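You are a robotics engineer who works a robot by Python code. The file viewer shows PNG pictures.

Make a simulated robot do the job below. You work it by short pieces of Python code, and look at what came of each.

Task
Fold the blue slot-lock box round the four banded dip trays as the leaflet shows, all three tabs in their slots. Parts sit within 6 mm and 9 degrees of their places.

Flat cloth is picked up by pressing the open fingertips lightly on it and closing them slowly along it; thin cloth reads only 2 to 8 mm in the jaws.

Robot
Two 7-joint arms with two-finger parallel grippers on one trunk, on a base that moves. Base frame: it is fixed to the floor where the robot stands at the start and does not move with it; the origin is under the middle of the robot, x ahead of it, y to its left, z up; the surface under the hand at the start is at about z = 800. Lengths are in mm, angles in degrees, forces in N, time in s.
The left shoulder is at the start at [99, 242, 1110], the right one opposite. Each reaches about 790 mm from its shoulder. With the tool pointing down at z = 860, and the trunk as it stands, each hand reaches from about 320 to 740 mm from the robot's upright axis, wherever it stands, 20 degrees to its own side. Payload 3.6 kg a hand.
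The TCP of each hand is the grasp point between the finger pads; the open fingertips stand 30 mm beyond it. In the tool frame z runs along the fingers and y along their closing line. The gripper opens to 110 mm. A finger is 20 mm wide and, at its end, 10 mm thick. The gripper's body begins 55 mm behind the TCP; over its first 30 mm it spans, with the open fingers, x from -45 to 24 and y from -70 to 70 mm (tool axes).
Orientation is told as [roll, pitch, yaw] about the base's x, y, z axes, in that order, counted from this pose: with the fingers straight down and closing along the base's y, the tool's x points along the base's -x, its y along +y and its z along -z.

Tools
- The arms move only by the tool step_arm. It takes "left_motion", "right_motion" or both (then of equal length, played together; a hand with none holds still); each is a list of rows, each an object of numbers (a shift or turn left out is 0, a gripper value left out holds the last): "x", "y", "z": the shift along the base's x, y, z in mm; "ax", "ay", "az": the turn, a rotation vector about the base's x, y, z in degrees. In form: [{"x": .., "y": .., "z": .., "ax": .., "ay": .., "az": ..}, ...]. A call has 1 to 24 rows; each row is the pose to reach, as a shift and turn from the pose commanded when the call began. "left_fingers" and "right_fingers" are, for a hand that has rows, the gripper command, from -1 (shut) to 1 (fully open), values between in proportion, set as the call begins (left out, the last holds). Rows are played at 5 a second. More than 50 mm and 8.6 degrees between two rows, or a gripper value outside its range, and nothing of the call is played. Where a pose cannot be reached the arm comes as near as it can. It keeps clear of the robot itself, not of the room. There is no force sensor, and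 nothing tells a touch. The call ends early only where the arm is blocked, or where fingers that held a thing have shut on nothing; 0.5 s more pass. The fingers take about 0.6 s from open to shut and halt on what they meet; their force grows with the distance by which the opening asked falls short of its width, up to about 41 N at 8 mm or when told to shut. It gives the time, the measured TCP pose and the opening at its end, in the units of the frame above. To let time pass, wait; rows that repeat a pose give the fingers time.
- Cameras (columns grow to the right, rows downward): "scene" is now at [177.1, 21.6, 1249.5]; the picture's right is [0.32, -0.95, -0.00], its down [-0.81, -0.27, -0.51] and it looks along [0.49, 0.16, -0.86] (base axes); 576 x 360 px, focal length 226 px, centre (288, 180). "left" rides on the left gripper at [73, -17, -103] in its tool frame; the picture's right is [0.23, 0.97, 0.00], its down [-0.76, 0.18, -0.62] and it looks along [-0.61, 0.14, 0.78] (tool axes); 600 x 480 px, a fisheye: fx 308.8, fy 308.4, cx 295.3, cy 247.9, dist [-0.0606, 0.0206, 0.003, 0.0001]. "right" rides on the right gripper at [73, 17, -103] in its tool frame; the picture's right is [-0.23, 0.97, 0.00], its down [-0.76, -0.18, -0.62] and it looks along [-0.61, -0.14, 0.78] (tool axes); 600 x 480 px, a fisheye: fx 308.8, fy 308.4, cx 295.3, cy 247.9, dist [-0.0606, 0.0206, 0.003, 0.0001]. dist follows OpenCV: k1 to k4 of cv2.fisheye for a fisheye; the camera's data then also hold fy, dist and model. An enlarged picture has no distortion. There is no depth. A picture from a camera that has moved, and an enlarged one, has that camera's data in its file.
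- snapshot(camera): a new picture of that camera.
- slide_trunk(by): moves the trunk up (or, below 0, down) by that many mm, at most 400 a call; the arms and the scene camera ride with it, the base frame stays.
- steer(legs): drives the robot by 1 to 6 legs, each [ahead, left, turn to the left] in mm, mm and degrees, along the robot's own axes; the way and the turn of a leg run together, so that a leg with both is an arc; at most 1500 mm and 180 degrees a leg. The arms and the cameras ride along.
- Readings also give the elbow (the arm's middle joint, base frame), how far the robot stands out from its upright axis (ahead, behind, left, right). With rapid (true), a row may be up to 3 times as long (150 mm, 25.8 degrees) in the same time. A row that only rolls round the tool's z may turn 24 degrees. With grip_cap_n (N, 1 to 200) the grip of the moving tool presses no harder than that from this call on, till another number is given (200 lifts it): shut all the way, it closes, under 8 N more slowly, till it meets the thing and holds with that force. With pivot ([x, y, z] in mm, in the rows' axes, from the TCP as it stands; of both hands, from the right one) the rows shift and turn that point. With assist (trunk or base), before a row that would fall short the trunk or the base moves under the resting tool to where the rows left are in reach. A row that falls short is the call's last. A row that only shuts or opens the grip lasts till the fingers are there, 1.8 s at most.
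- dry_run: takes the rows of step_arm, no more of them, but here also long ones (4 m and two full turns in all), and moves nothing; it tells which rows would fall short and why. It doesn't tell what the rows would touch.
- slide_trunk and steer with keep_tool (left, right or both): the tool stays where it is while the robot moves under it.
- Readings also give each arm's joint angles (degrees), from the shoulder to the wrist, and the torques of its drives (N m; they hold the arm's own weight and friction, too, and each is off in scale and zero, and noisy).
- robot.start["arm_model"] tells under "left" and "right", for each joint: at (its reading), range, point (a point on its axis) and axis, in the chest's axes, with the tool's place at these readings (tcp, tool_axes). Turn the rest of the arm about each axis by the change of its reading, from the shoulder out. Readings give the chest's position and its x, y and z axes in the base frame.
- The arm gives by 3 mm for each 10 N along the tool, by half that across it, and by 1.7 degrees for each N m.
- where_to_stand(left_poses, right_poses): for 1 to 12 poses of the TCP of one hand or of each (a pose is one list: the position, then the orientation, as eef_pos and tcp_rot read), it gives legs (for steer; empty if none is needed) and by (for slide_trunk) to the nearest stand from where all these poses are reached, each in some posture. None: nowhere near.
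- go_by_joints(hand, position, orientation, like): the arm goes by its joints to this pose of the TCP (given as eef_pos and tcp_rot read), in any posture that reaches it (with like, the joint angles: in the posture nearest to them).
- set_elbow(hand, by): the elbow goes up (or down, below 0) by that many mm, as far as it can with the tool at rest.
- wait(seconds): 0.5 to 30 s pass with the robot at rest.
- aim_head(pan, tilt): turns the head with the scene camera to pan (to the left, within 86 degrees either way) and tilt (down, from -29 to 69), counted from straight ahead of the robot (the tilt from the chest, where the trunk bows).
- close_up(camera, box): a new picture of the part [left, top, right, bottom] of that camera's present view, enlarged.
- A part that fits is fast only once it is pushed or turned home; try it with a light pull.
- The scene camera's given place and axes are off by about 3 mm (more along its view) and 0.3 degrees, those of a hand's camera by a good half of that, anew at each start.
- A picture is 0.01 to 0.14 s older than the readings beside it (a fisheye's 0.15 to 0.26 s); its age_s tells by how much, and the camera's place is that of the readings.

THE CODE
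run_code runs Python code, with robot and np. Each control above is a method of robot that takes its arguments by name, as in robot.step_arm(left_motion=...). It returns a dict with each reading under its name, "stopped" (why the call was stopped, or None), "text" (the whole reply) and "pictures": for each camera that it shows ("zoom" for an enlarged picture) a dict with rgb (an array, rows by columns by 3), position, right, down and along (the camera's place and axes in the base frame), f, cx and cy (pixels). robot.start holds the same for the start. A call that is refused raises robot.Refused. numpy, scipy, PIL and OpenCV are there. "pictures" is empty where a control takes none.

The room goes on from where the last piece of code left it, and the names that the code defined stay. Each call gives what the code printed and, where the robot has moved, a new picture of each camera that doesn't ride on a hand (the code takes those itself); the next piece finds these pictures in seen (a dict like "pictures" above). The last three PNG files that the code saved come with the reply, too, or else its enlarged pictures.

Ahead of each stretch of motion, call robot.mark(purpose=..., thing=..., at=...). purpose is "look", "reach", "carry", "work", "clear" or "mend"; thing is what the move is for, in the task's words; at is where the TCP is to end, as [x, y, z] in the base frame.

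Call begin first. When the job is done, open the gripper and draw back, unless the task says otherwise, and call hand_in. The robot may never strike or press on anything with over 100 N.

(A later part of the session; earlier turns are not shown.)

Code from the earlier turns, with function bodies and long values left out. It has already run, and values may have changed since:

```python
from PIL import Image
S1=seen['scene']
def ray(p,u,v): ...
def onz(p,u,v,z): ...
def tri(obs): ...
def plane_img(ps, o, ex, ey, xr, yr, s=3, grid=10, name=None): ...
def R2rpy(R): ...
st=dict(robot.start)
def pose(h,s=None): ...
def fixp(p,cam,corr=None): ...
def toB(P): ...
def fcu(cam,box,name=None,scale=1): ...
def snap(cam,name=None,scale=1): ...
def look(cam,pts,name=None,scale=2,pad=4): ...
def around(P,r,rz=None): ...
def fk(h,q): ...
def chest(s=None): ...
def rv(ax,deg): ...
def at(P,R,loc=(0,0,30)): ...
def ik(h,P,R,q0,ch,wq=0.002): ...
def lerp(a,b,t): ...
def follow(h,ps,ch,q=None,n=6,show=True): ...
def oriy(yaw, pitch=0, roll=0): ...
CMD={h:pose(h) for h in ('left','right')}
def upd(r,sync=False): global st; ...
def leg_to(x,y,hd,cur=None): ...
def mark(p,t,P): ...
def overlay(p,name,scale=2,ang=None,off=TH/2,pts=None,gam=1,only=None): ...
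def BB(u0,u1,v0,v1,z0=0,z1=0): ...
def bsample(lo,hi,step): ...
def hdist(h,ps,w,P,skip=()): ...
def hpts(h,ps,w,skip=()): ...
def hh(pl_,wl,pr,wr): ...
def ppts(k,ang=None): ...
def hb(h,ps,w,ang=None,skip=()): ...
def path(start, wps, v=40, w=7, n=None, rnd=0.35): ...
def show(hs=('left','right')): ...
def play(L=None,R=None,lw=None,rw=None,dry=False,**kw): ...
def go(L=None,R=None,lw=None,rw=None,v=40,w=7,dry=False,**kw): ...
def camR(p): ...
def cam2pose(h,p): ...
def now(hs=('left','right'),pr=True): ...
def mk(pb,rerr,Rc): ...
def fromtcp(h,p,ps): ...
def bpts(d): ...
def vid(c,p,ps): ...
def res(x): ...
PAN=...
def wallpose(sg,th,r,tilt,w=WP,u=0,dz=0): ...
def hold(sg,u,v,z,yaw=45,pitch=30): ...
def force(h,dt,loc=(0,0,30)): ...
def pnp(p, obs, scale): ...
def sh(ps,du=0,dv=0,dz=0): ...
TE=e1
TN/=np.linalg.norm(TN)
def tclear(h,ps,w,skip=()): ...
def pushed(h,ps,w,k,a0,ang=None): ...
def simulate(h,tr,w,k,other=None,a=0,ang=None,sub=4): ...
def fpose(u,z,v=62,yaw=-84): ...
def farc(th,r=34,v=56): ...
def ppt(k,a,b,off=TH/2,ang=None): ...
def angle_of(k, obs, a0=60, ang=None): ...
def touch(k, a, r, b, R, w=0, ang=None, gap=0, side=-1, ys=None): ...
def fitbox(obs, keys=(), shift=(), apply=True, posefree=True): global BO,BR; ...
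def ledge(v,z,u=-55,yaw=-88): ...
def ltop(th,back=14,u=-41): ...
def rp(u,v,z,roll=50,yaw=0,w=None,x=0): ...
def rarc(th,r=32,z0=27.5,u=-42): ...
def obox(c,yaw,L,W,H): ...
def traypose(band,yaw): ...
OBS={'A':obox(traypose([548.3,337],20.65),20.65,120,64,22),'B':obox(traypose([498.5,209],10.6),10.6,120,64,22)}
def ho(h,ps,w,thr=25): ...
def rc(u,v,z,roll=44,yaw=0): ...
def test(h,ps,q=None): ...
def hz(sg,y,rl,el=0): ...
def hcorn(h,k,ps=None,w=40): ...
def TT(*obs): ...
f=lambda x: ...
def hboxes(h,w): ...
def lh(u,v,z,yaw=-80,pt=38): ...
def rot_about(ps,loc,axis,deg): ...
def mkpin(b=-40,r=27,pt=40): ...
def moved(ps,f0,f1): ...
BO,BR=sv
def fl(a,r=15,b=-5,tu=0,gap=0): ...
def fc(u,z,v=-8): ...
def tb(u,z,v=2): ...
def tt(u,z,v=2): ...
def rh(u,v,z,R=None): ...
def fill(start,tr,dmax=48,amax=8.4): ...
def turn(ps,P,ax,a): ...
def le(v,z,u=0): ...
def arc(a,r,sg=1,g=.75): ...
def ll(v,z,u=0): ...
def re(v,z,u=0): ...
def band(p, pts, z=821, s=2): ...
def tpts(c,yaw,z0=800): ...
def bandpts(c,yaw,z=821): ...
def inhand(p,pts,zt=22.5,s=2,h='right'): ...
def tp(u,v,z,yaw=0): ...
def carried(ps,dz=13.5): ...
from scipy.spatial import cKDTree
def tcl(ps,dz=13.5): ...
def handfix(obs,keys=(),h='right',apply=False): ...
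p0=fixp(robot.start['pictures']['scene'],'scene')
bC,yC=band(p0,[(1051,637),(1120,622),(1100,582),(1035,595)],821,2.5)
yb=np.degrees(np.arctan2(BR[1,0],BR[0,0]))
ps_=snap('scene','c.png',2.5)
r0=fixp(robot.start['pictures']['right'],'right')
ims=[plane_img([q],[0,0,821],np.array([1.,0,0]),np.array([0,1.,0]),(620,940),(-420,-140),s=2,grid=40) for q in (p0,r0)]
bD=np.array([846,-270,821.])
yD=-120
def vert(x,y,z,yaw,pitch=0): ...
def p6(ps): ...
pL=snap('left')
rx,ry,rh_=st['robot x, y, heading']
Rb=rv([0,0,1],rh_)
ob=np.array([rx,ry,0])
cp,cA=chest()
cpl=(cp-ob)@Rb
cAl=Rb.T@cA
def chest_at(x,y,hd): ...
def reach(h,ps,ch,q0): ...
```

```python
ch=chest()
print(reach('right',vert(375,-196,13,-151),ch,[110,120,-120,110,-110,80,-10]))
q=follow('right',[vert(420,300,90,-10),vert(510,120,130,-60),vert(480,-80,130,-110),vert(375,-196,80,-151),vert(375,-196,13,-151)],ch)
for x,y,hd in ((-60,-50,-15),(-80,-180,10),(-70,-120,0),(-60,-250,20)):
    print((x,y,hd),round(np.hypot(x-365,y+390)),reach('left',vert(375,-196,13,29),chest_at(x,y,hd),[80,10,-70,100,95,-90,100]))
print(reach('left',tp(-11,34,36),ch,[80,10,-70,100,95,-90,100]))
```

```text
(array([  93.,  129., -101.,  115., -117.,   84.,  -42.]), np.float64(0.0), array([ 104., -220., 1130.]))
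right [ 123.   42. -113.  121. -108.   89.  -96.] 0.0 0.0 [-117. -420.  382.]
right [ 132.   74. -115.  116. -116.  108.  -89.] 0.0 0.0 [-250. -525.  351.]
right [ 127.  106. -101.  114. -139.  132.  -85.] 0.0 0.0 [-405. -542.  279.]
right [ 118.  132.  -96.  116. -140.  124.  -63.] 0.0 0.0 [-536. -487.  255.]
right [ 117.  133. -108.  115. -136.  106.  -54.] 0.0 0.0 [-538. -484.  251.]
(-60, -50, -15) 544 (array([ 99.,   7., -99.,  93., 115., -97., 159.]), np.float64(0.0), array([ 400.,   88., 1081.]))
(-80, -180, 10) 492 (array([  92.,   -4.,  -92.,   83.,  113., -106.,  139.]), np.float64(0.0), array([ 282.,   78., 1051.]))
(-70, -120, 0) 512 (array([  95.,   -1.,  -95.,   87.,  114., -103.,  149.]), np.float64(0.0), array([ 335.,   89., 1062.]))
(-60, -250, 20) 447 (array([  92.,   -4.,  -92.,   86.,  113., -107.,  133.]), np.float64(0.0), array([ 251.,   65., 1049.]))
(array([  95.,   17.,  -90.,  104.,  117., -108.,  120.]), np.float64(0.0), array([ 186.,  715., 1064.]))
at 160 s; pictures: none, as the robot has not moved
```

```python
bC2,yC2=band(r0,[(331,192),(279,254),(309,286),(361,220)],821,2)
bC=(bC+bC2)/2; yC=29.5
OBS['disp']=bsample([480,-430,800],[610,-180,870],10); OBS['sample']=bsample([730,-135,800],[900,130,940],10); OBS['straw']=tpts([688,-257],-125)
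OBS['C']=tpts(traypose(bC,yC),yC); OBS['D']=tpts(traypose(bD,yD),yD)
print(OBS['display'].min(0),OBS['display'].max(0))
gC=vert(bC[0],bC[1],13.5,yC-180)
wC=[sh(CMD['right'],dv=-45,dz=14),vert(420,270,95,0),vert(490,110,125,-50),vert(460,-80,125,-105),vert(bC[0]+8,bC[1]+10,85,yC-175),sh(gC,dz=30)]
tr=path(CMD['right'],wC,v=46,w=8.3)
for a in tr[::2]: print(a[0].round(),hb('right',a,76),ho('right',a,76,40))
print(len(tr)); play(R=tr+[gC],dry=True)
```

```text
band [ 374.68 -195.92  821.  ] box [-268.7  -588.44   21.  ] yaw 27.69 24.58 size 57.2 29.3
[448.29 -60.8  800.  ] [707.85  92.61 880.  ]
[363. 452. 908.] {} {}
[391. 368. 919.] {} {}
[417. 283. 925.] {} {}
[441. 222. 934.] {} {}
[464. 170. 944.] {} {}
[480. 117. 952.] {} {}
[482.  63. 955.] {} {}
[474.   7. 955.] {} {}
[464. -49. 954.] {} {}
[445. -98. 947.] {} {}
[ 415. -141.  932.] {} {}
[ 385. -183.  914.] {} {}
[ 375. -196.  874.] {} {'C': (24.2, 'f+')}
25
26 rows; every row is in reach
at 160 s; pictures: scene
```

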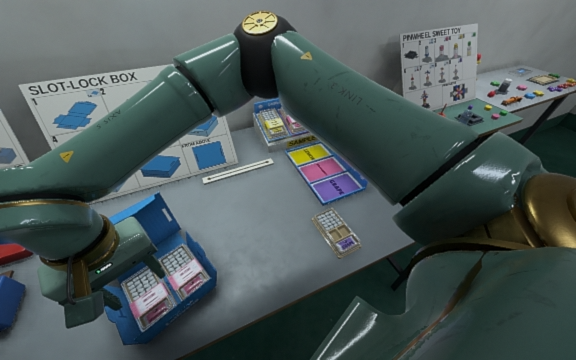

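```python
yC=28; gC=vert(bC[0],bC[1],13.5,yC-180); wC[-1]=sh(gC,dz=30)
tr=fill(CMD['right'],path(CMD['right'],wC,v=46,w=8.3,n=24),49.9,8.58); print(len(tr))
mark('reach','third banded dip tray',gC[0])
play(R=tr,rw=76)
P=bandpts(bC,yC)
rA=look('right',around(P.mean(0),45,5)); overlay(rA,'b.png',2,only=[],pts=P);
pD=look('scene',around(np.array([840,-270,810]),70,10),'a.png',2)
```

```text
24
["right joints allow a turn about the tool's z of: [250.0, -130.0]"]
right tcp(box) [-270.6  -589.54   74.7 ] err [-2.11 -0.98  1.2 ] rot err [-0.09 -0.21 -0.  ] w 76.2 q [ 120.  134. -103.  116. -140.  117.  -58.]
at 165 s; pictures: scene, b.png, a.png
```

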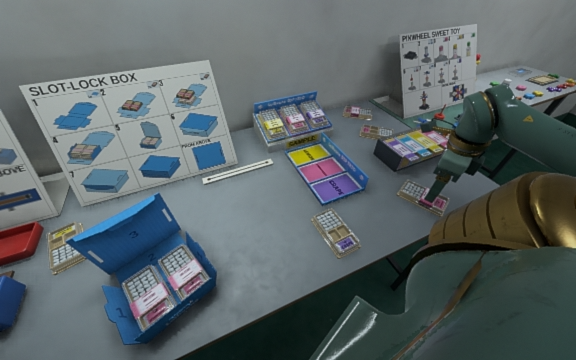

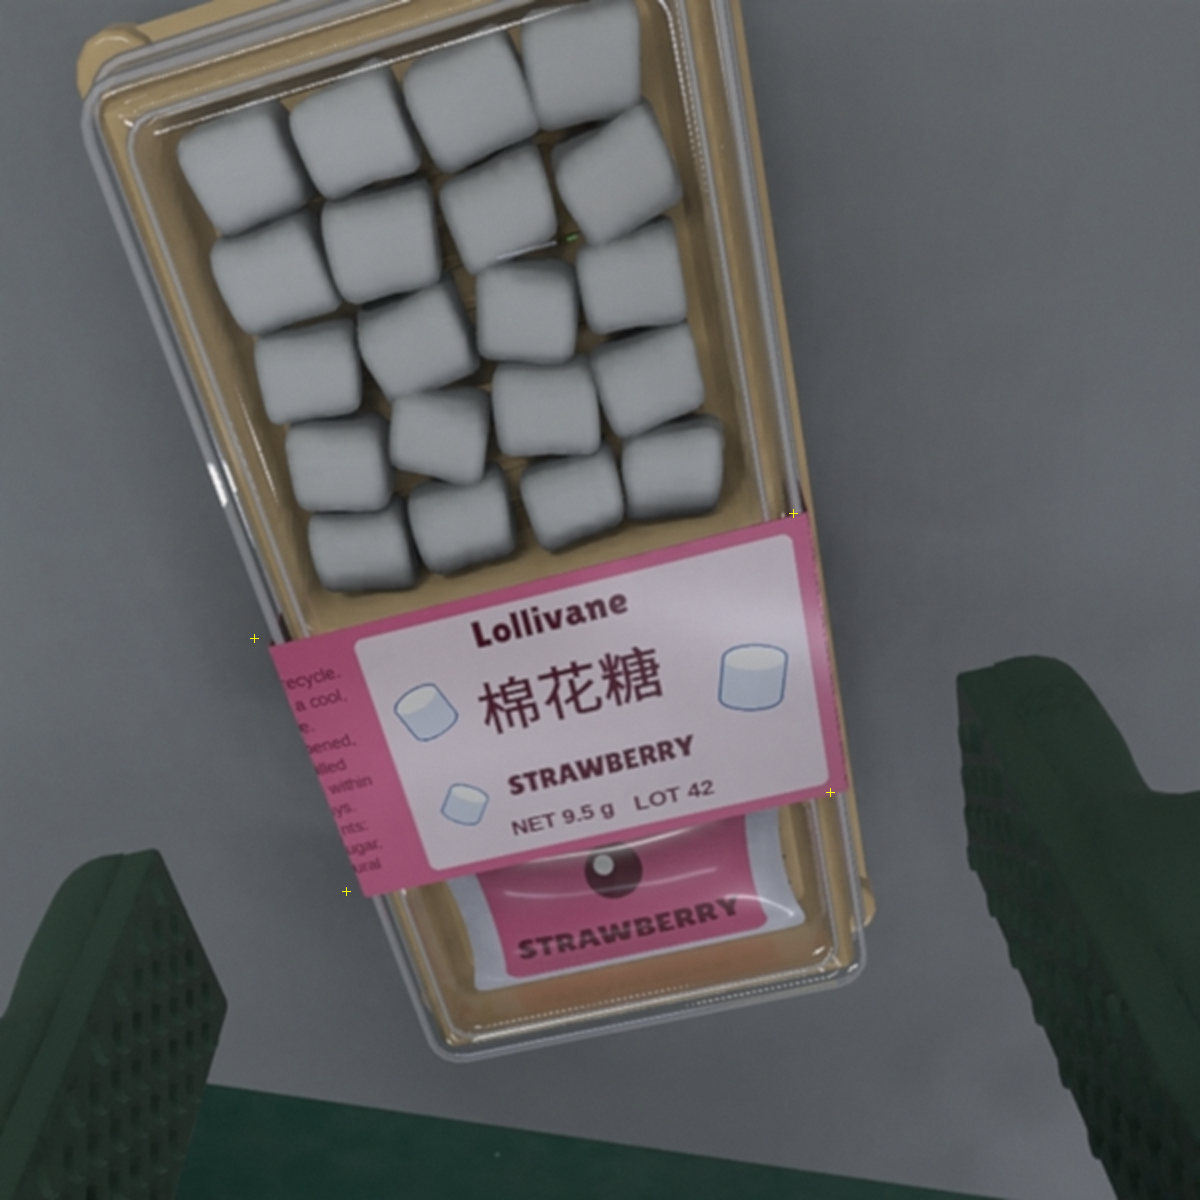

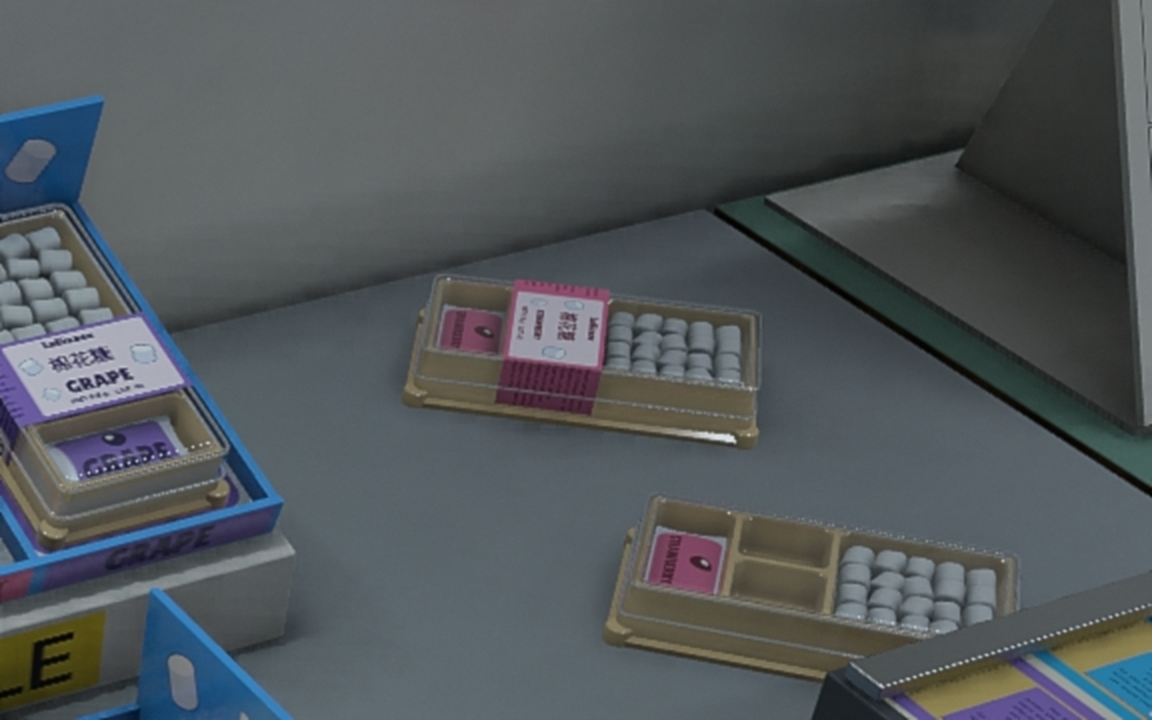

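```python
bC,yC=band(rA,[(363,897),(846,791),(809,514),(270,648)])
bD,yD=band(pD,[(515,280),(504,360),(603,368),(610,290)])
a_,b_=onz(pD,404/2,405/2,800),onz(pD,752/2,446/2,800); print('D long side',np.degrees(np.arctan2(*(b_-a_)[[1,0]])),'wall',onz(pD,180/2,330/2,800),onz(pD,712/2,208/2,800),'sample',onz(pD,285/2,640/2,800))
gC=vert(bC[0]+.5,bC[1]+1,13.3,yC-180)
play(R=path(CMD['right'],[gC],v=16))
play(R=[gC],rw=0,grip_cap_n=10)
yb=np.degrees(np.arctan2(BR[1,0],BR[0,0]))
def tpf(u,v,z): return tp(u,v,z,-180)
def carried(ps,dz=13.5,ox=-12.5): return np.vstack([bsample([-55.5,-29,0],[55.5,29,21],4),bsample([-59.5,-32,0],[59.5,32,4],4)])@np.diag([-1,1,-1])@ps[1].T+ps[0]+ps[1]@[ox,0,30+dz]
def tcl(ps,dz=13.5,ox=-12.5,thr=15):
    T_=cKDTree(carried(ps,dz,ox)); S={**{k:ppts(k) for k in PAN},**{'o'+k:v for k,v in OBS.items()}}
    return {k:round(float(d),1) for k,P in S.items() for d in [T_.query(P)[0].min()] if d<thr}
del OBS['C']
wC=[sh(gC,dz=85),vert(455,-80,135,-153),vert(490,110,135,-154),vert(420,270,105,-155),tpf(-10,-60,92),tpf(-10,34,84),tpf(-10,34,52)]
tr=path(gC,wC,v=42)+[tpf(-10,34,46)]
for a in tr: print(a[0].round(),hb('right',a,57),ho('right',a,57,30),tcl(a,13.5,12.5,25),hh(pose('left'),22,a,57)[0])
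print({k:hdist('right',tpf(-10,34,36),57,ppts(k)) for k in 'DPT'})
play(R=tr,dry=True)
```

```text
band [ 374.94 -197.7   821.  ] box [-269.19 -590.17   21.  ] yaw 28.9 28.55 size 58.0 31.8
band [ 844.93 -263.5   821.  ] box [ 131.22 -844.9    21.  ] yaw -124.79 -121.79 size 57.1 32.2
D long side -124.02046178330946 wall [ 920.92 -161.2   800.  ] [ 936.15 -392.14  800.  ] sample [ 735.16 -104.85  800.  ]
["right joints allow a turn about the tool's z of: [240.0, -130.0]"]
right tcp(box) [-270.04 -590.01   43.5 ] err [-1.72 -0.54  0.2 ] rot err [ 0.1   0.01 -0.33] w 76.2 q [ 120.  134. -109.  115. -138.  109.  -55.]
["right joints allow a turn about the tool's z of: [240.0, -130.0]"]
right tcp(box) [-269.69 -589.95   44.  ] err [-1.36 -0.48  0.7 ] rot err [0.09 0.11 0.17] w 56.2 q [ 120.  134. -109.  115. -138.  109.  -56.]
[ 375. -197.  864.] {} {} {} (696.0, 'f-')
[ 376. -196.  904.] {} {} {} (694.7, 'f-')
[ 389. -177.  934.] {} {} {} (677.0, 'f-')
[ 411. -144.  945.] {} {} {} (648.9, 'f-')
[ 433. -111.  955.] {} {} {} (621.8, 'f-')
[451. -75. 962.] {} {} {} (592.2, 'f-')
[463. -37. 965.] {} {} {} (558.8, 'f-')
[470.   4. 965.] {} {} {} (523.7, 'f-')
[478.  44. 965.] {} {} {} (489.2, 'f-')
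[482.  84. 964.] {} {} {} (454.1, 'f-')
[478. 124. 961.] {} {} {} (416.1, 'f-')
[467. 163. 955.] {} {} {} (376.2, 'f-')
[451. 200. 948.] {} {} {} (335.7, 'f-')
[435. 237. 941.] {} {} {} (295.3, 'f-')
[421. 274. 935.] {} {} {} (254.9, 'f-')
[410. 313. 930.] {} {} {} (214.9, 'f-')
[400. 353. 926.] {} {} {} (175.0, 'f-')
[389. 392. 922.] {} {} {} (135.0, 'f-')
[374. 429. 919.] {} {} {} (94.4, 'f-')
[357. 466. 915.] {} {} {} (53.9, 'f-')
[352. 478. 896.] {} {} {'L': 18.6, 'F': 12.1} (41.5, 'f-')
[352. 478. 882.] {'L': (12.4, 'f-')} {'A': (29.6, 'f+'), 'B': (29.5, 'f+')} {'L': 14.5, 'F': 9.4, 'oA': 18.3, 'oB': 16.0} (44.9, 'f-')
[352. 478. 876.] {'L': (10.6, 'f-')} {'A': (23.6, 'f+'), 'B': (23.5, 'f+')} {'L': 12.7, 'F': 9.0, 'oA': 13.4, 'oB': 10.0} (47.6, 'f-')
{'D': (34.0, 'cam'), 'P': (22.0, 'cam'), 'T': (22.0, 'cam')}
23 rows; every row is in reach
at 168 s; pictures: scene
```

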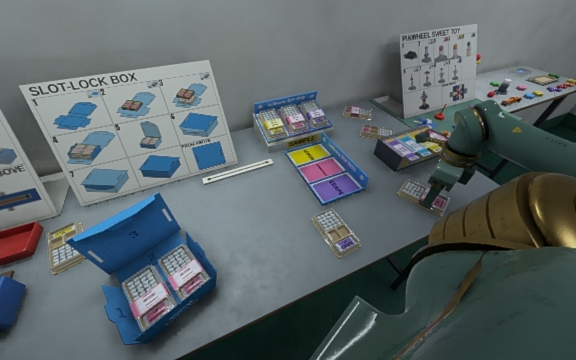

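```python
mark('carry','third banded dip tray',tpf(-10,34,36)[0])
play(R=tr)
p2=look('scene',BB(-70,70,-90,90,0,45),'a.png',2); rA=look('right',BB(-40,70,-50,90,0,45),'b.png',2); lA=look('left',BB(-70,70,-70,90,0,45),'c.png',2)
```

```text
["right joints allow a turn about the tool's z of: [140.0, -230.0]"]
right tcp(box) [-9.91 34.55 76.4 ] err [0.09 0.55 0.4 ] rot err [-0.3   0.   -0.19] w 56.2 q [ 100.    9.  -94.   97. -126.  103.   56.]
at 173 s; pictures: scene, a.png, b.png, c.png
```

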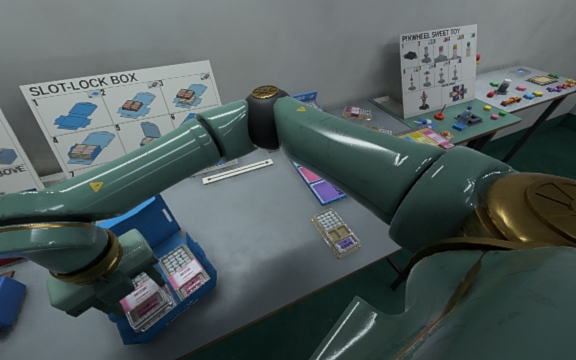

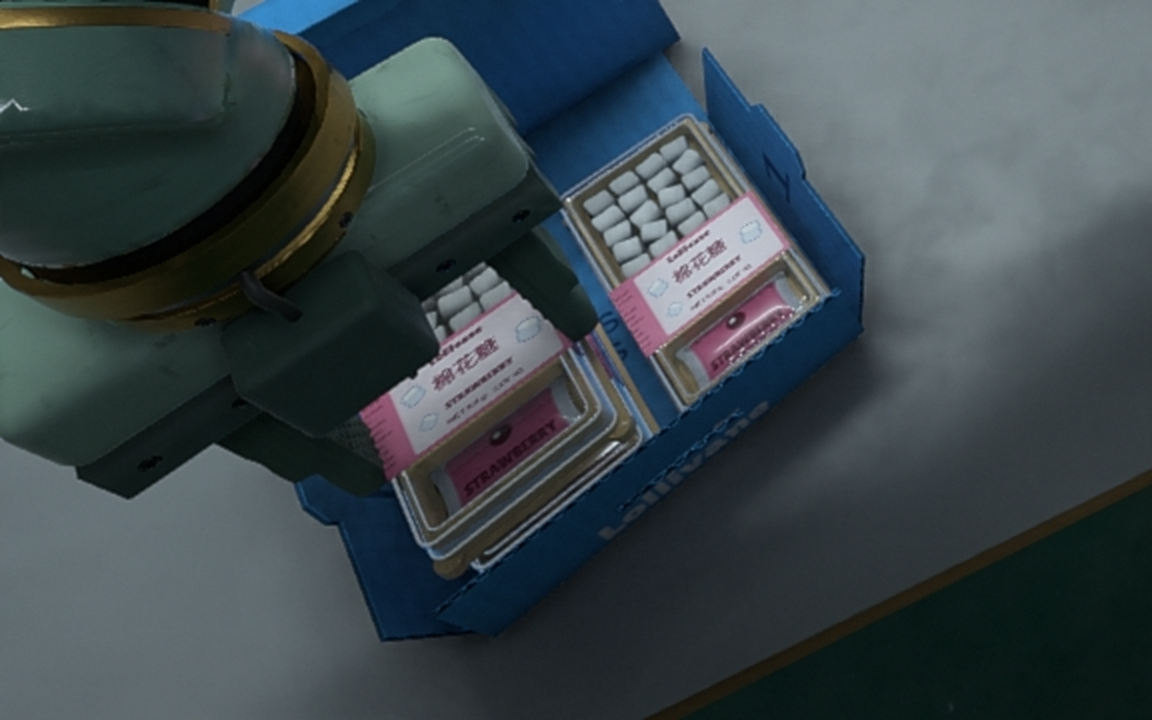

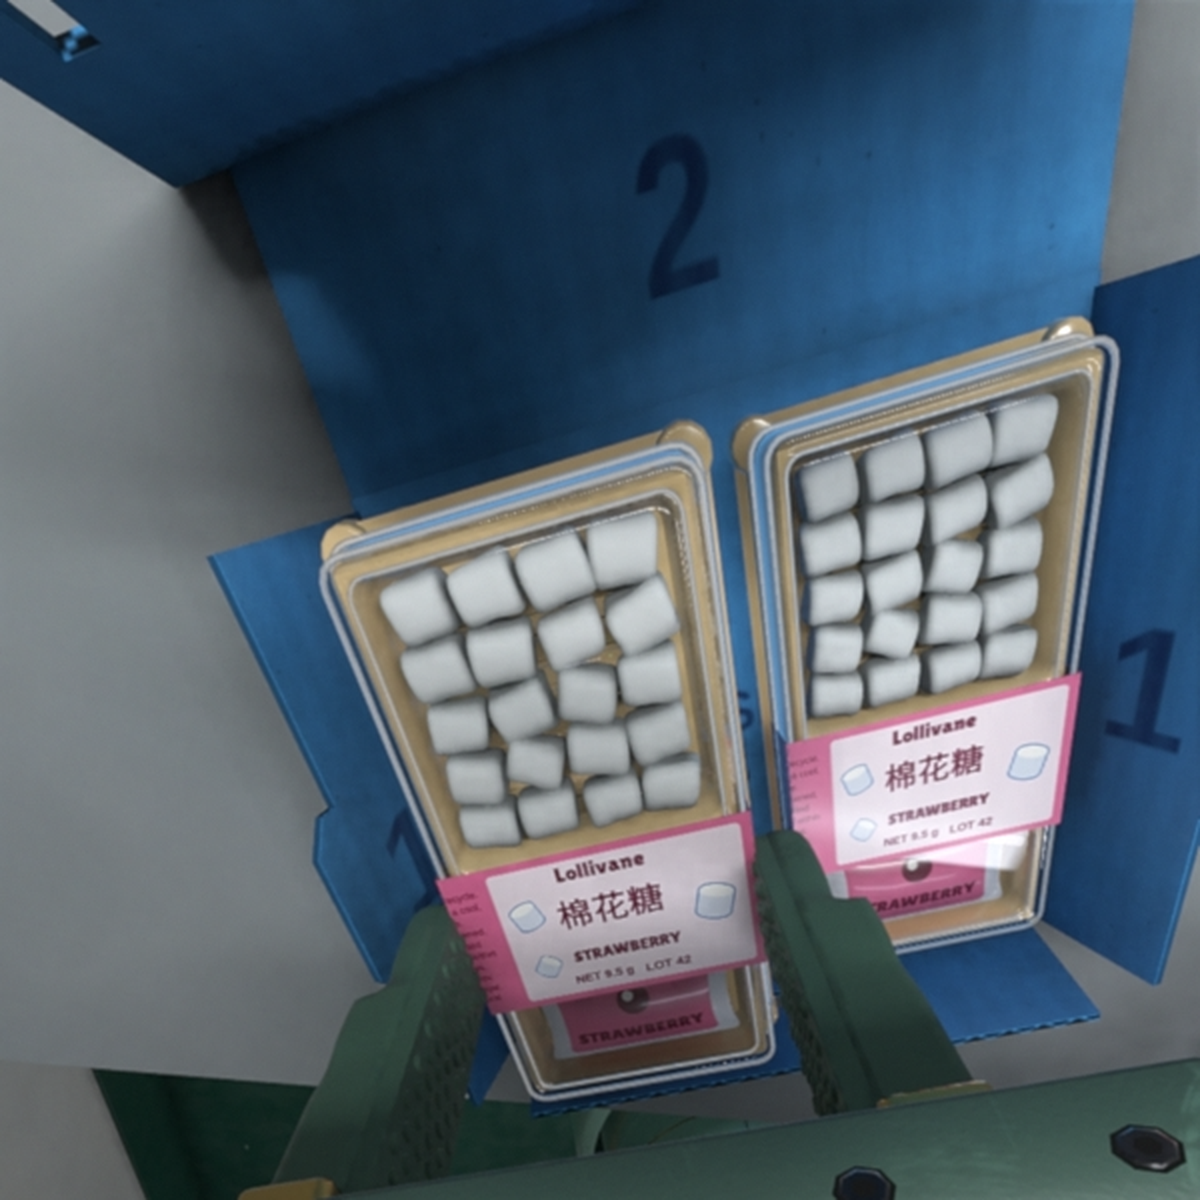

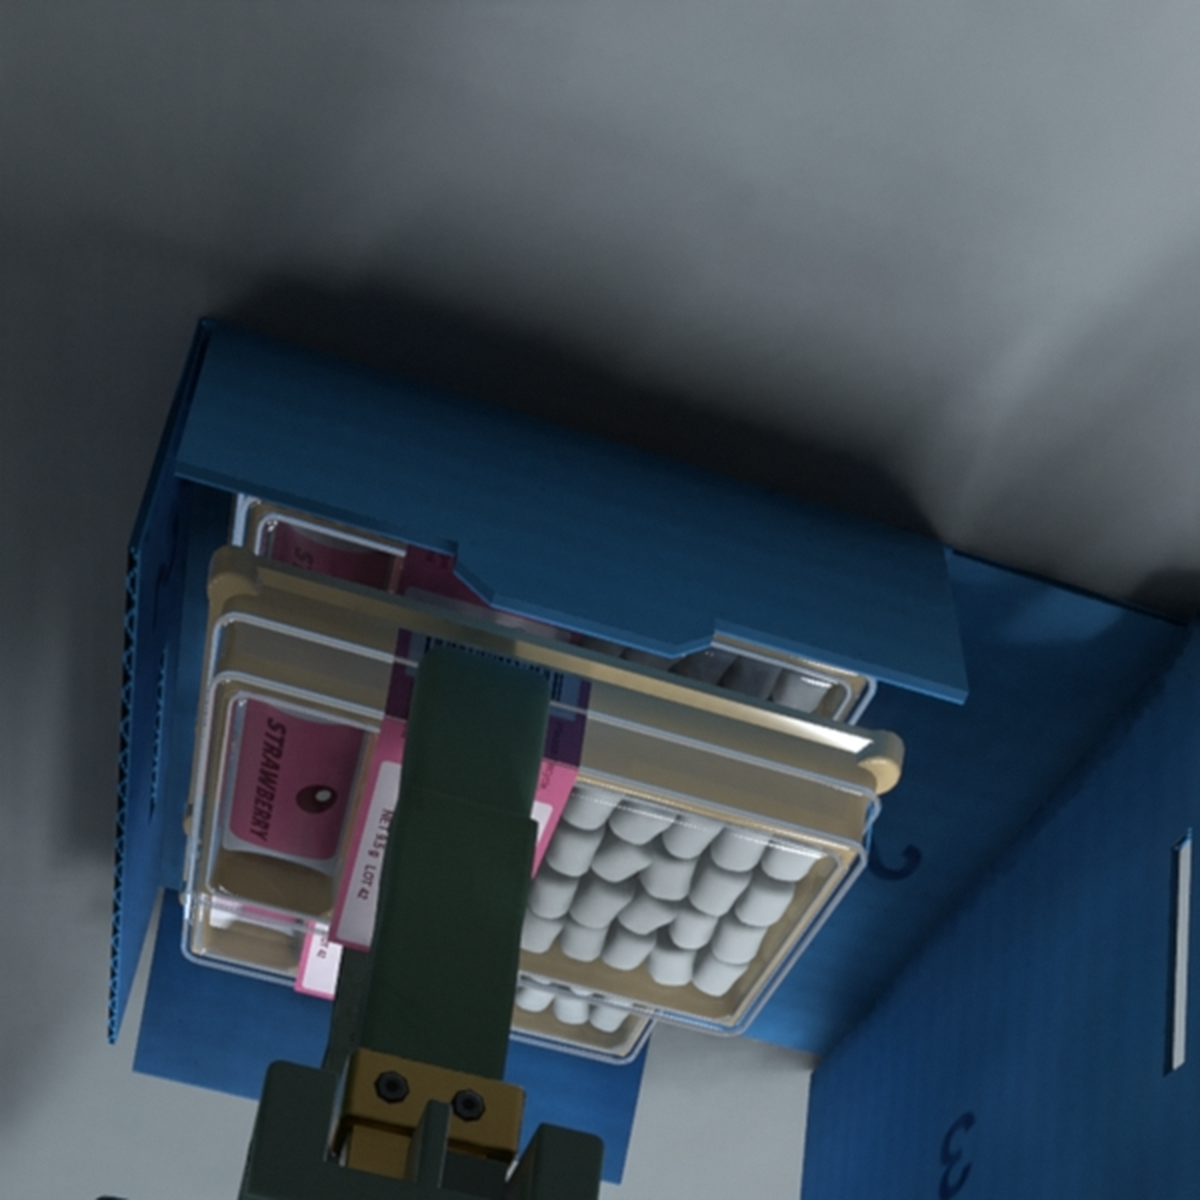

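```python
band(rA,[(493,1014),(766,961),(751,812),(438,880)],854)
print([toB(onz(rA,u/2,v/2,822.5)) for u,v in ((1060,824),(1081,674),(788,743))])
band(p2,[(647,359),(789,246),(750,191),(609,294)],822.5); band(p2,[(388,480),(567,346),(520,293),(359,412)],854);
print([toB(onz(lA,u/2,v/2,z)) for u,v,z in ((384,718,854),(580,765,854),(407,546,822.5),(294,992,822.5))])
```

```text
band [351.93 477.54 854.  ] box [-10.2   33.84  54.  ] yaw 24.02 23.73 size 58.3 32.1
[array([-27.4 , -65.91,  22.5 ]), array([  4.49, -65.67,  22.5 ]), array([ 4.7 , -8.23, 22.5 ])]
band [379.1  414.49 822.5 ] box [-11.61 -34.8   22.5 ] yaw 25.33 24.25 size 57.8 31.8
band [350.69 481.68 854.  ] box [-9.61 38.13 54.  ] yaw 25.96 29.19 size 54.8 28.6
[array([-25.86,  57.93,  54.  ]), array([ 6.56, 59.32, 54.  ]), array([-26.96,  59.35,  22.5 ]), array([-28.36, -67.31,  22.5 ])]
at 173 s; pictures: none, as the robot has not moved
```

```python
dC=tp(-10.4,34,36,-179.4)
play(R=[lerp(CMD['right'],dC,.5),lerp(CMD['right'],dC,.85),dC])
mark('clear','third banded dip tray',sh(dC,dz=40)[0])
play(R=[dC,sh(dC,dz=4),sh(dC,dz=18),sh(dC,dv=-5,dz=40)],rw=62)
p2=look('scene',BB(-70,70,-90,90,0,45),'a.png',2); rA=look('right',BB(-60,70,-80,90,0,45),'b.png',2)
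```

```text
["right joints allow a turn about the tool's z of: [140.0, -230.0]"]
right tcp(box) [-10.52  34.17  67.1 ] err [-0.12  0.17  1.1 ] rot err [-0.2   0.1  -0.29] w 56.2 q [  99.    9.  -95.   97. -127.  102.   56.]
["right joints allow a turn about the tool's z of: [140.0, -230.0]"]
right tcp(box) [-10.72  29.64 105.7 ] err [-0.32  0.64 -0.3 ] rot err [-0.2   0.1  -0.19] w 62.0 q [ 103.   10.  -93.   98. -124.  106.   55.]
at 176 s; pictures: scene, a.png, b.png
```

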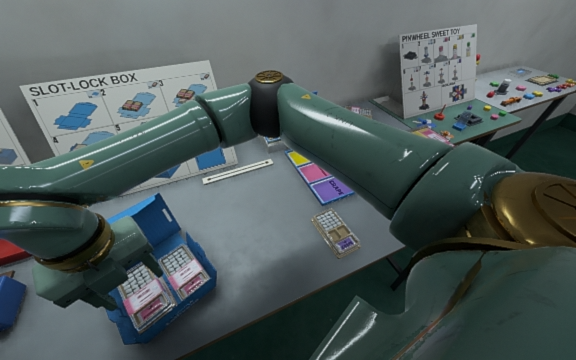

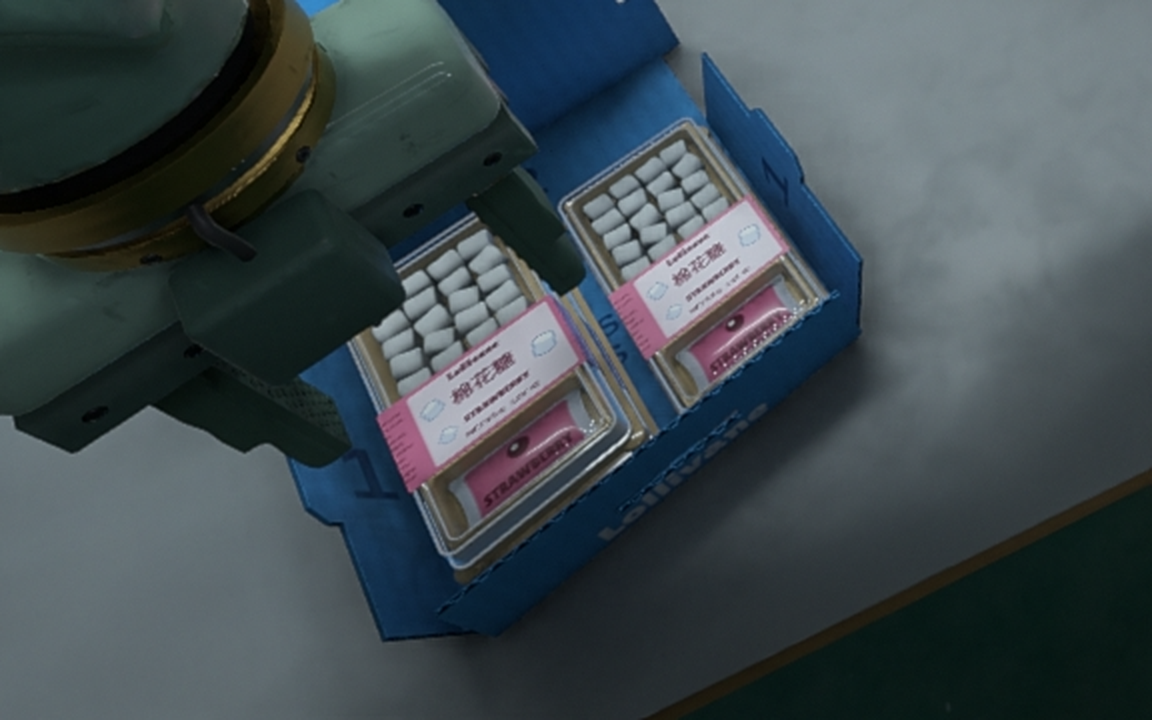

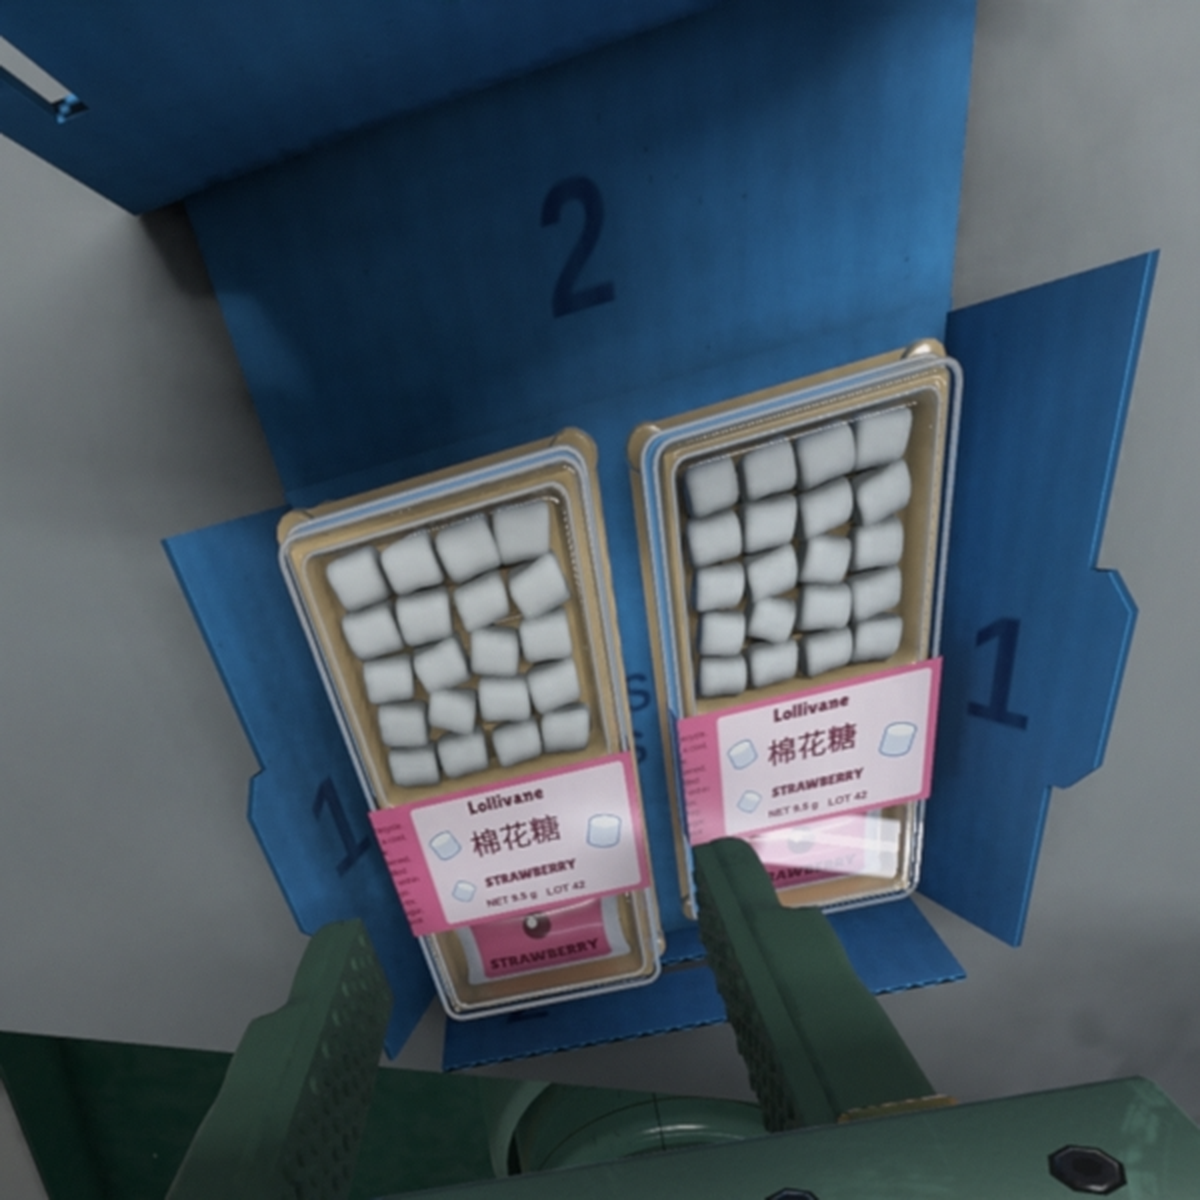

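```python
bC,yC=band(rA,[(414,937),(650,888),(633,752),(369,812)],843.5)
OBS['C']=tpts(traypose(bC,yC),yC,822.5); yD=-124.2; OBS['D']=tpts(traypose(bD,yD),yD)
pw=fcu('scene',[470,80,576,160],'a.png',2)
for yw in (yD,yD+180):
    H=hpts('right',vert(bD[0],bD[1],13,yw),76); d=(H[:,:2]-[920.9,-161.2])@np.array([.9978,.066]); print(yw,d.max().round(),H[d.argmax()].round())
```

```text
band [351.45 476.74 843.5 ] box [-10.96  33.31  43.5 ] yaw 24.49 23.99 size 59.1 32.5
-124.2 12.0 [ 936. -199.  981.]
55.8 -19.0 [ 907. -252. 1083.]
at 176 s; pictures: a.png
```

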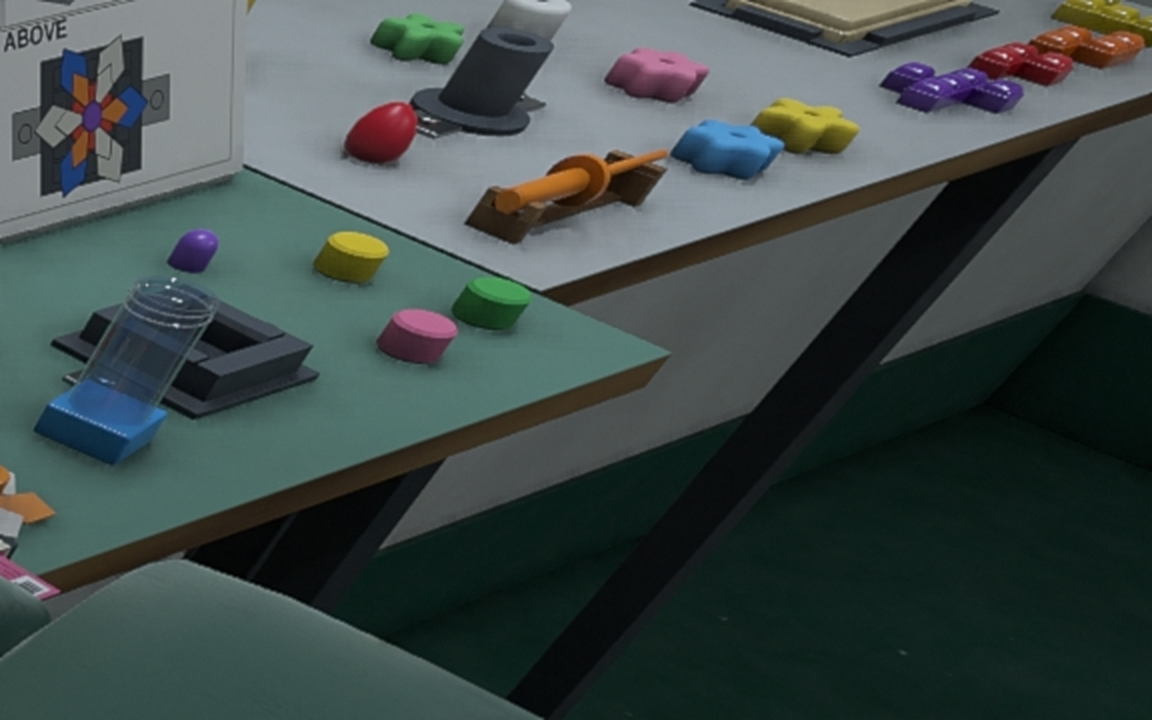

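```python
for q in ((385,638),(985,405)):
    W=onz(pw,q[0]/2,q[1]/2,0); print(W.round(),((W[:2]-[920.9,-161.2])@np.array([.9971,.076])).round())
SD=(25,-80,47); cur=st['robot x, y, heading']; print(cur,leg_to(*SD))
def xf(ps,a,b):
    Q=rv([0,0,1],b[2]-a[2]); return (np.array([b[0],b[1],0])+Q@(ps[0]-[a[0],a[1],0]),Q@ps[1])
for yw in (yD,yD-180):
    pre=xf(vert(790,-250,150,yw),SD,cur); y1=yw-(SD[2]-cur[2]); print(pre[0].round(),y1)
    wD=[sh(CMD['right'],dv=-45,dz=16),vert(440,270,110,-155+.25*(y1+155)),vert(540,60,150,-155+.6*(y1+155)),pre]
    q=follow('right',wD,chest()); 
    for z in (150,13): print('   at D',reach('right',vert(bD[0],bD[1],z,yw),chest_at(*SD),q))
```

```text
[ 1055. -2002.     0.] -6.0
[ 1134. -3060.     0.] -7.0
[-46.0, 268.1, 25.1] [-148.35138733946303, -325.19902129878335, 21.9]
[ 600. -175.  980.] -146.1
right [ 106.   18.  -93.  105. -121.  105.   53.] 0.0 0.0 [ -53. -302.  326.]
right [ 112.   50.  -97.  121. -118.  105.   35.] 0.0 0.0 [-137. -454.  343.]
right [ 125.   80. -104.  108. -124.  119.  -17.] 0.0 0.0 [-277. -536.  335.]
right [ 127.   88. -104.   69. -136.  125.  -72.] 0.0 0.0 [-314. -545.  321.]
   at D (array([ 122.,   74., -105.,   39., -130.,  119.,  -84.]), np.float64(0.0), array([ 559., -292., 1138.]))
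   at D (array([  94.,   73.,  -98.,   38., -107.,   94.,  -73.]), np.float64(0.0), array([ 561., -287., 1086.]))
[ 600. -175.  980.] -326.09999999999997
right [ 106.   18.  -93.  105. -121.  105.   53.] 0.0 0.0 [ -53. -302.  326.]
right [ 107.   51.  -91.  121. -122.  110.   78.] 0.0 0.0 [-136. -455.  327.]
right [ 114.   80.  -92.  108. -127.  122.   89.] 0.0 0.0 [-275. -537.  326.]
right [ 115.   88.  -92.   69. -138.  125.  108.] 0.0 0.0 [-314. -545.  319.]
   at D (array([ 117.,   74.,  -96.,   39., -135.,  121.,   94.]), np.float64(0.0), array([ 559., -292., 1132.]))
   at D (array([  88.,   73.,  -87.,   38., -113.,   96.,  106.]), np.float64(0.0), array([ 560., -288., 1080.]))
at 176 s; pictures: none, as the robot has not moved
```

```python
yG=yD-180
pre=xf(vert(760,-245,150,yG+40),SD,cur); y1=yG+40-(SD[2]-cur[2])
wD=[sh(CMD['right'],dv=-45,dz=16),vert(435,270,112,-155+.22*(y1+155)),vert(520,60,150,-155+.6*(y1+155)),pre]
tr=path(CMD['right'],wD,v=46,w=8.3)
for a in tr:
    c=(hb('right',a,72),ho('right',a,72,40))
    if any(c): print(a[0].round(),c)
gD=vert(bD[0],bD[1],13.5,yG)
mark('reach','fourth banded dip tray',gD[0])
play(R=tr,rw=72)
r=upd(robot.steer(legs=[leg_to(*SD)]),True); print(st['robot x, y, heading'],st['right_eef_pos'],st['right_tcp_rot'])
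P=bandpts(bD,yD); pR=snap('right'); overlay(pR,'b.png',2,only=[],pts=P);
```

```text
[362. 455. 913.] ({}, {'C': (39.6, 'f-')})
["right joints allow a turn about the tool's z of: [100.0, -240.0]"]
right tcp(box) [ -72.4  -637.63  179.8 ] err [-0.72  0.15 -0.2 ] rot err [ 0.   0.  -0.1] w 72.0 q [ 106.   93.  -82.   80. -137.  126.   73.]
[28.0, -76.3, 47.1] [757.5, -243.8, 979.8] [0.0, 0.0, 95.6]
at 183 s; pictures: scene, b.png
```

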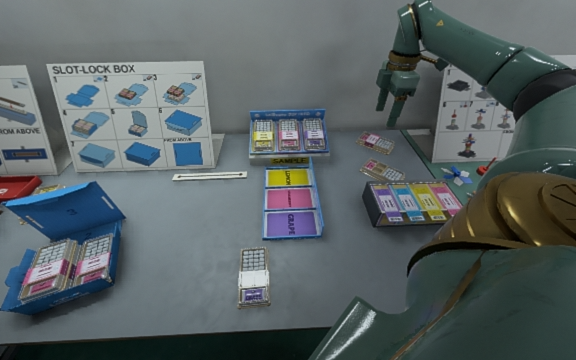

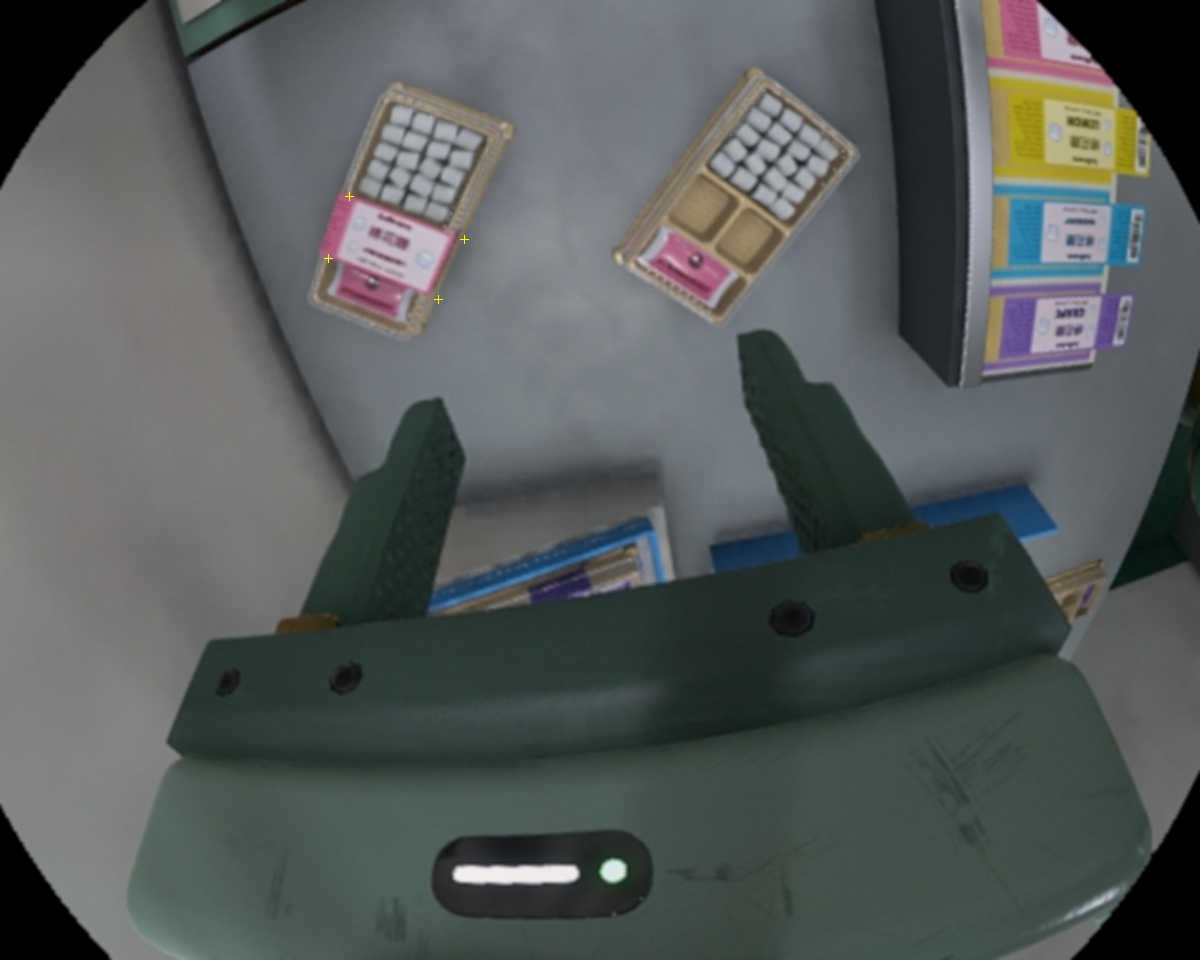

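```python
rA=look('right',around(P.mean(0)+[-5,-10,0],55,5),'b.png',2)
```

```text
at 183 s; pictures: b.png
```

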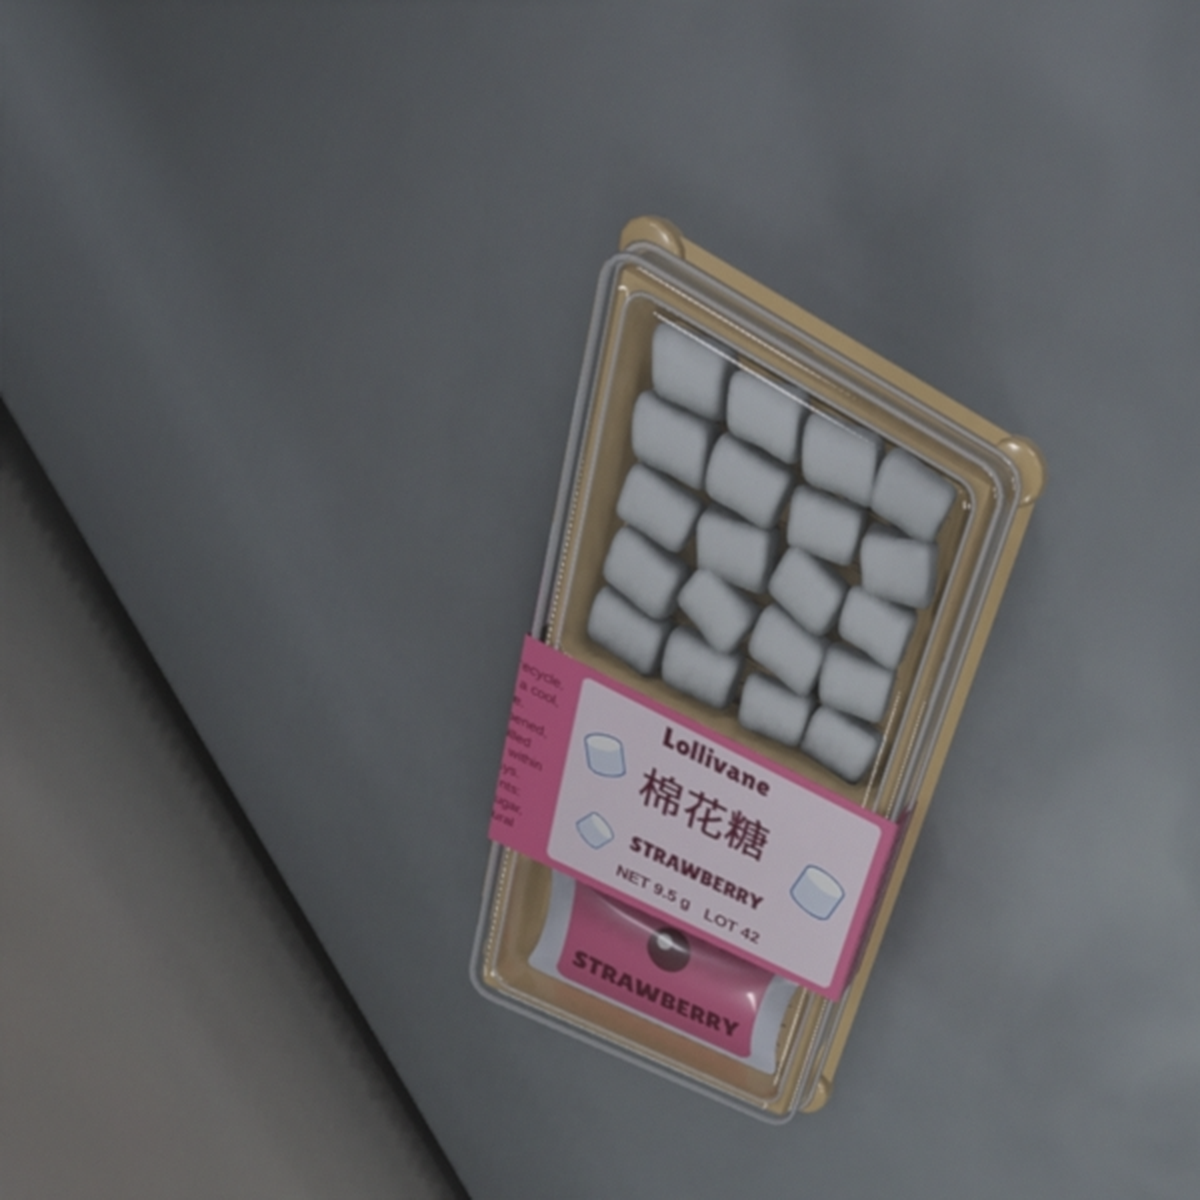

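```python
bD,yD=band(rA,[(489,838),(833,1000),(898,824),(527,635)])
w1,w2=onz(rA,0,397/2,800),onz(rA,470/2,1198/2,800); nW=np.cross(w1-w2,[0,0,1]); nW/=np.linalg.norm(nW); nW*=np.sign(nW[0]); print(w1,w2,nW)
gD=vert(bD[0]-1,bD[1],13.5,yD+180); OBS['D']=tpts(traypose(bD,yD),yD)
tr=path(CMD['right'],[sh(gD,dz=55),gD],v=24)
for a in tr: print(a[0].round(),'wall',(-(hpts('right',a,72)-w1)@nW).min().round(),ho('right',a,72,40))
play(R=tr,dry=True)
q=follow('right',[tr[4],gD],chest()); c_,C_=chest(); print((fk('right',q)[2]@C_.T+c_).round(),(fk('right',q)[3]@C_.T).round(2)[-3:])
```

```text
band [ 848.85 -266.55  821.  ] box [ 133.53 -849.29   21.  ] yaw -124.73 -125.59 size 57.8 32.2
[ 937.41 -334.4   800.  ] [ 926.9  -201.46  800.  ] [ 1.    0.08 -0.  ]
[ 765. -246.  973.] wall 106.0 {}
[ 779. -249.  960.] wall 90.0 {}
[ 794. -253.  947.] wall 74.0 {}
[ 808. -257.  934.] wall 60.0 {}
[ 823. -260.  921.] wall 46.0 {}
[ 837. -264.  908.] wall 31.0 {}
[ 847. -266.  888.] wall 21.0 {'D': (37.5, 'f-')}
[ 848. -267.  866.] wall 21.0 {'D': (16.1, 'f-')}
[ 848. -267.  851.] wall 21.0 {'D': (6.2, 'f-')}
[ 848. -267.  844.] wall 21.0 {'D': (6.2, 'f-')}
10 rows; every row is in reach
right [  99.   82.  -86.   54. -127.  110.   97.] 0.0 0.0 [-171. -777.  309.]
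right [  87.   71.  -85.   33. -114.   96.  104.] 0.0 0.0 [-132. -740.  279.]
[[ 218. -127. 1111.]
 [ 268. -174. 1111.]
 [ 353. -212. 1103.]
 [ 562. -277. 1079.]
 [ 657. -293. 1066.]
 [ 848. -267. 1033.]
 [ 848. -267.  979.]] [[ 0.98  0.14 -0.17]
 [ 0.31  0.81 -0.5 ]
 [ 0.   -0.   -1.  ]]
at 183 s; pictures: scene
```

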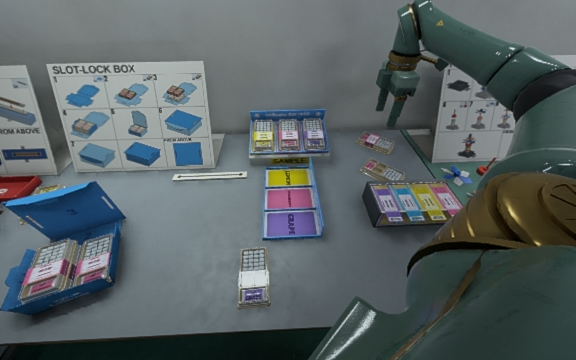

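```python
eD=np.array([np.cos(np.radians(yD)),np.sin(np.radians(yD)),0])
c=bD+6*eD; gD=vert(c[0],c[1],13.5,yD+180)
tr=path(CMD['right'],[sh(gD,dz=55),gD],v=22)
mark('reach','fourth banded dip tray',gD[0])
play(R=tr)
P=bandpts(bD,yD); rA=look('right',around(P.mean(0),45,5)); overlay(rA,'b.png',2,only=[],pts=P);
```

```text
["right joints allow a turn about the tool's z of: [70.0, -270.0]"]
right tcp(box) [ 128.62 -852.72   43.4 ] err [ 0.25 -0.37 -0.1 ] rot err [0.07 0.27 0.  ] w 72.0 q [  85.   73.  -82.   35. -115.   97.  104.]
at 186 s; pictures: scene, b.png
```

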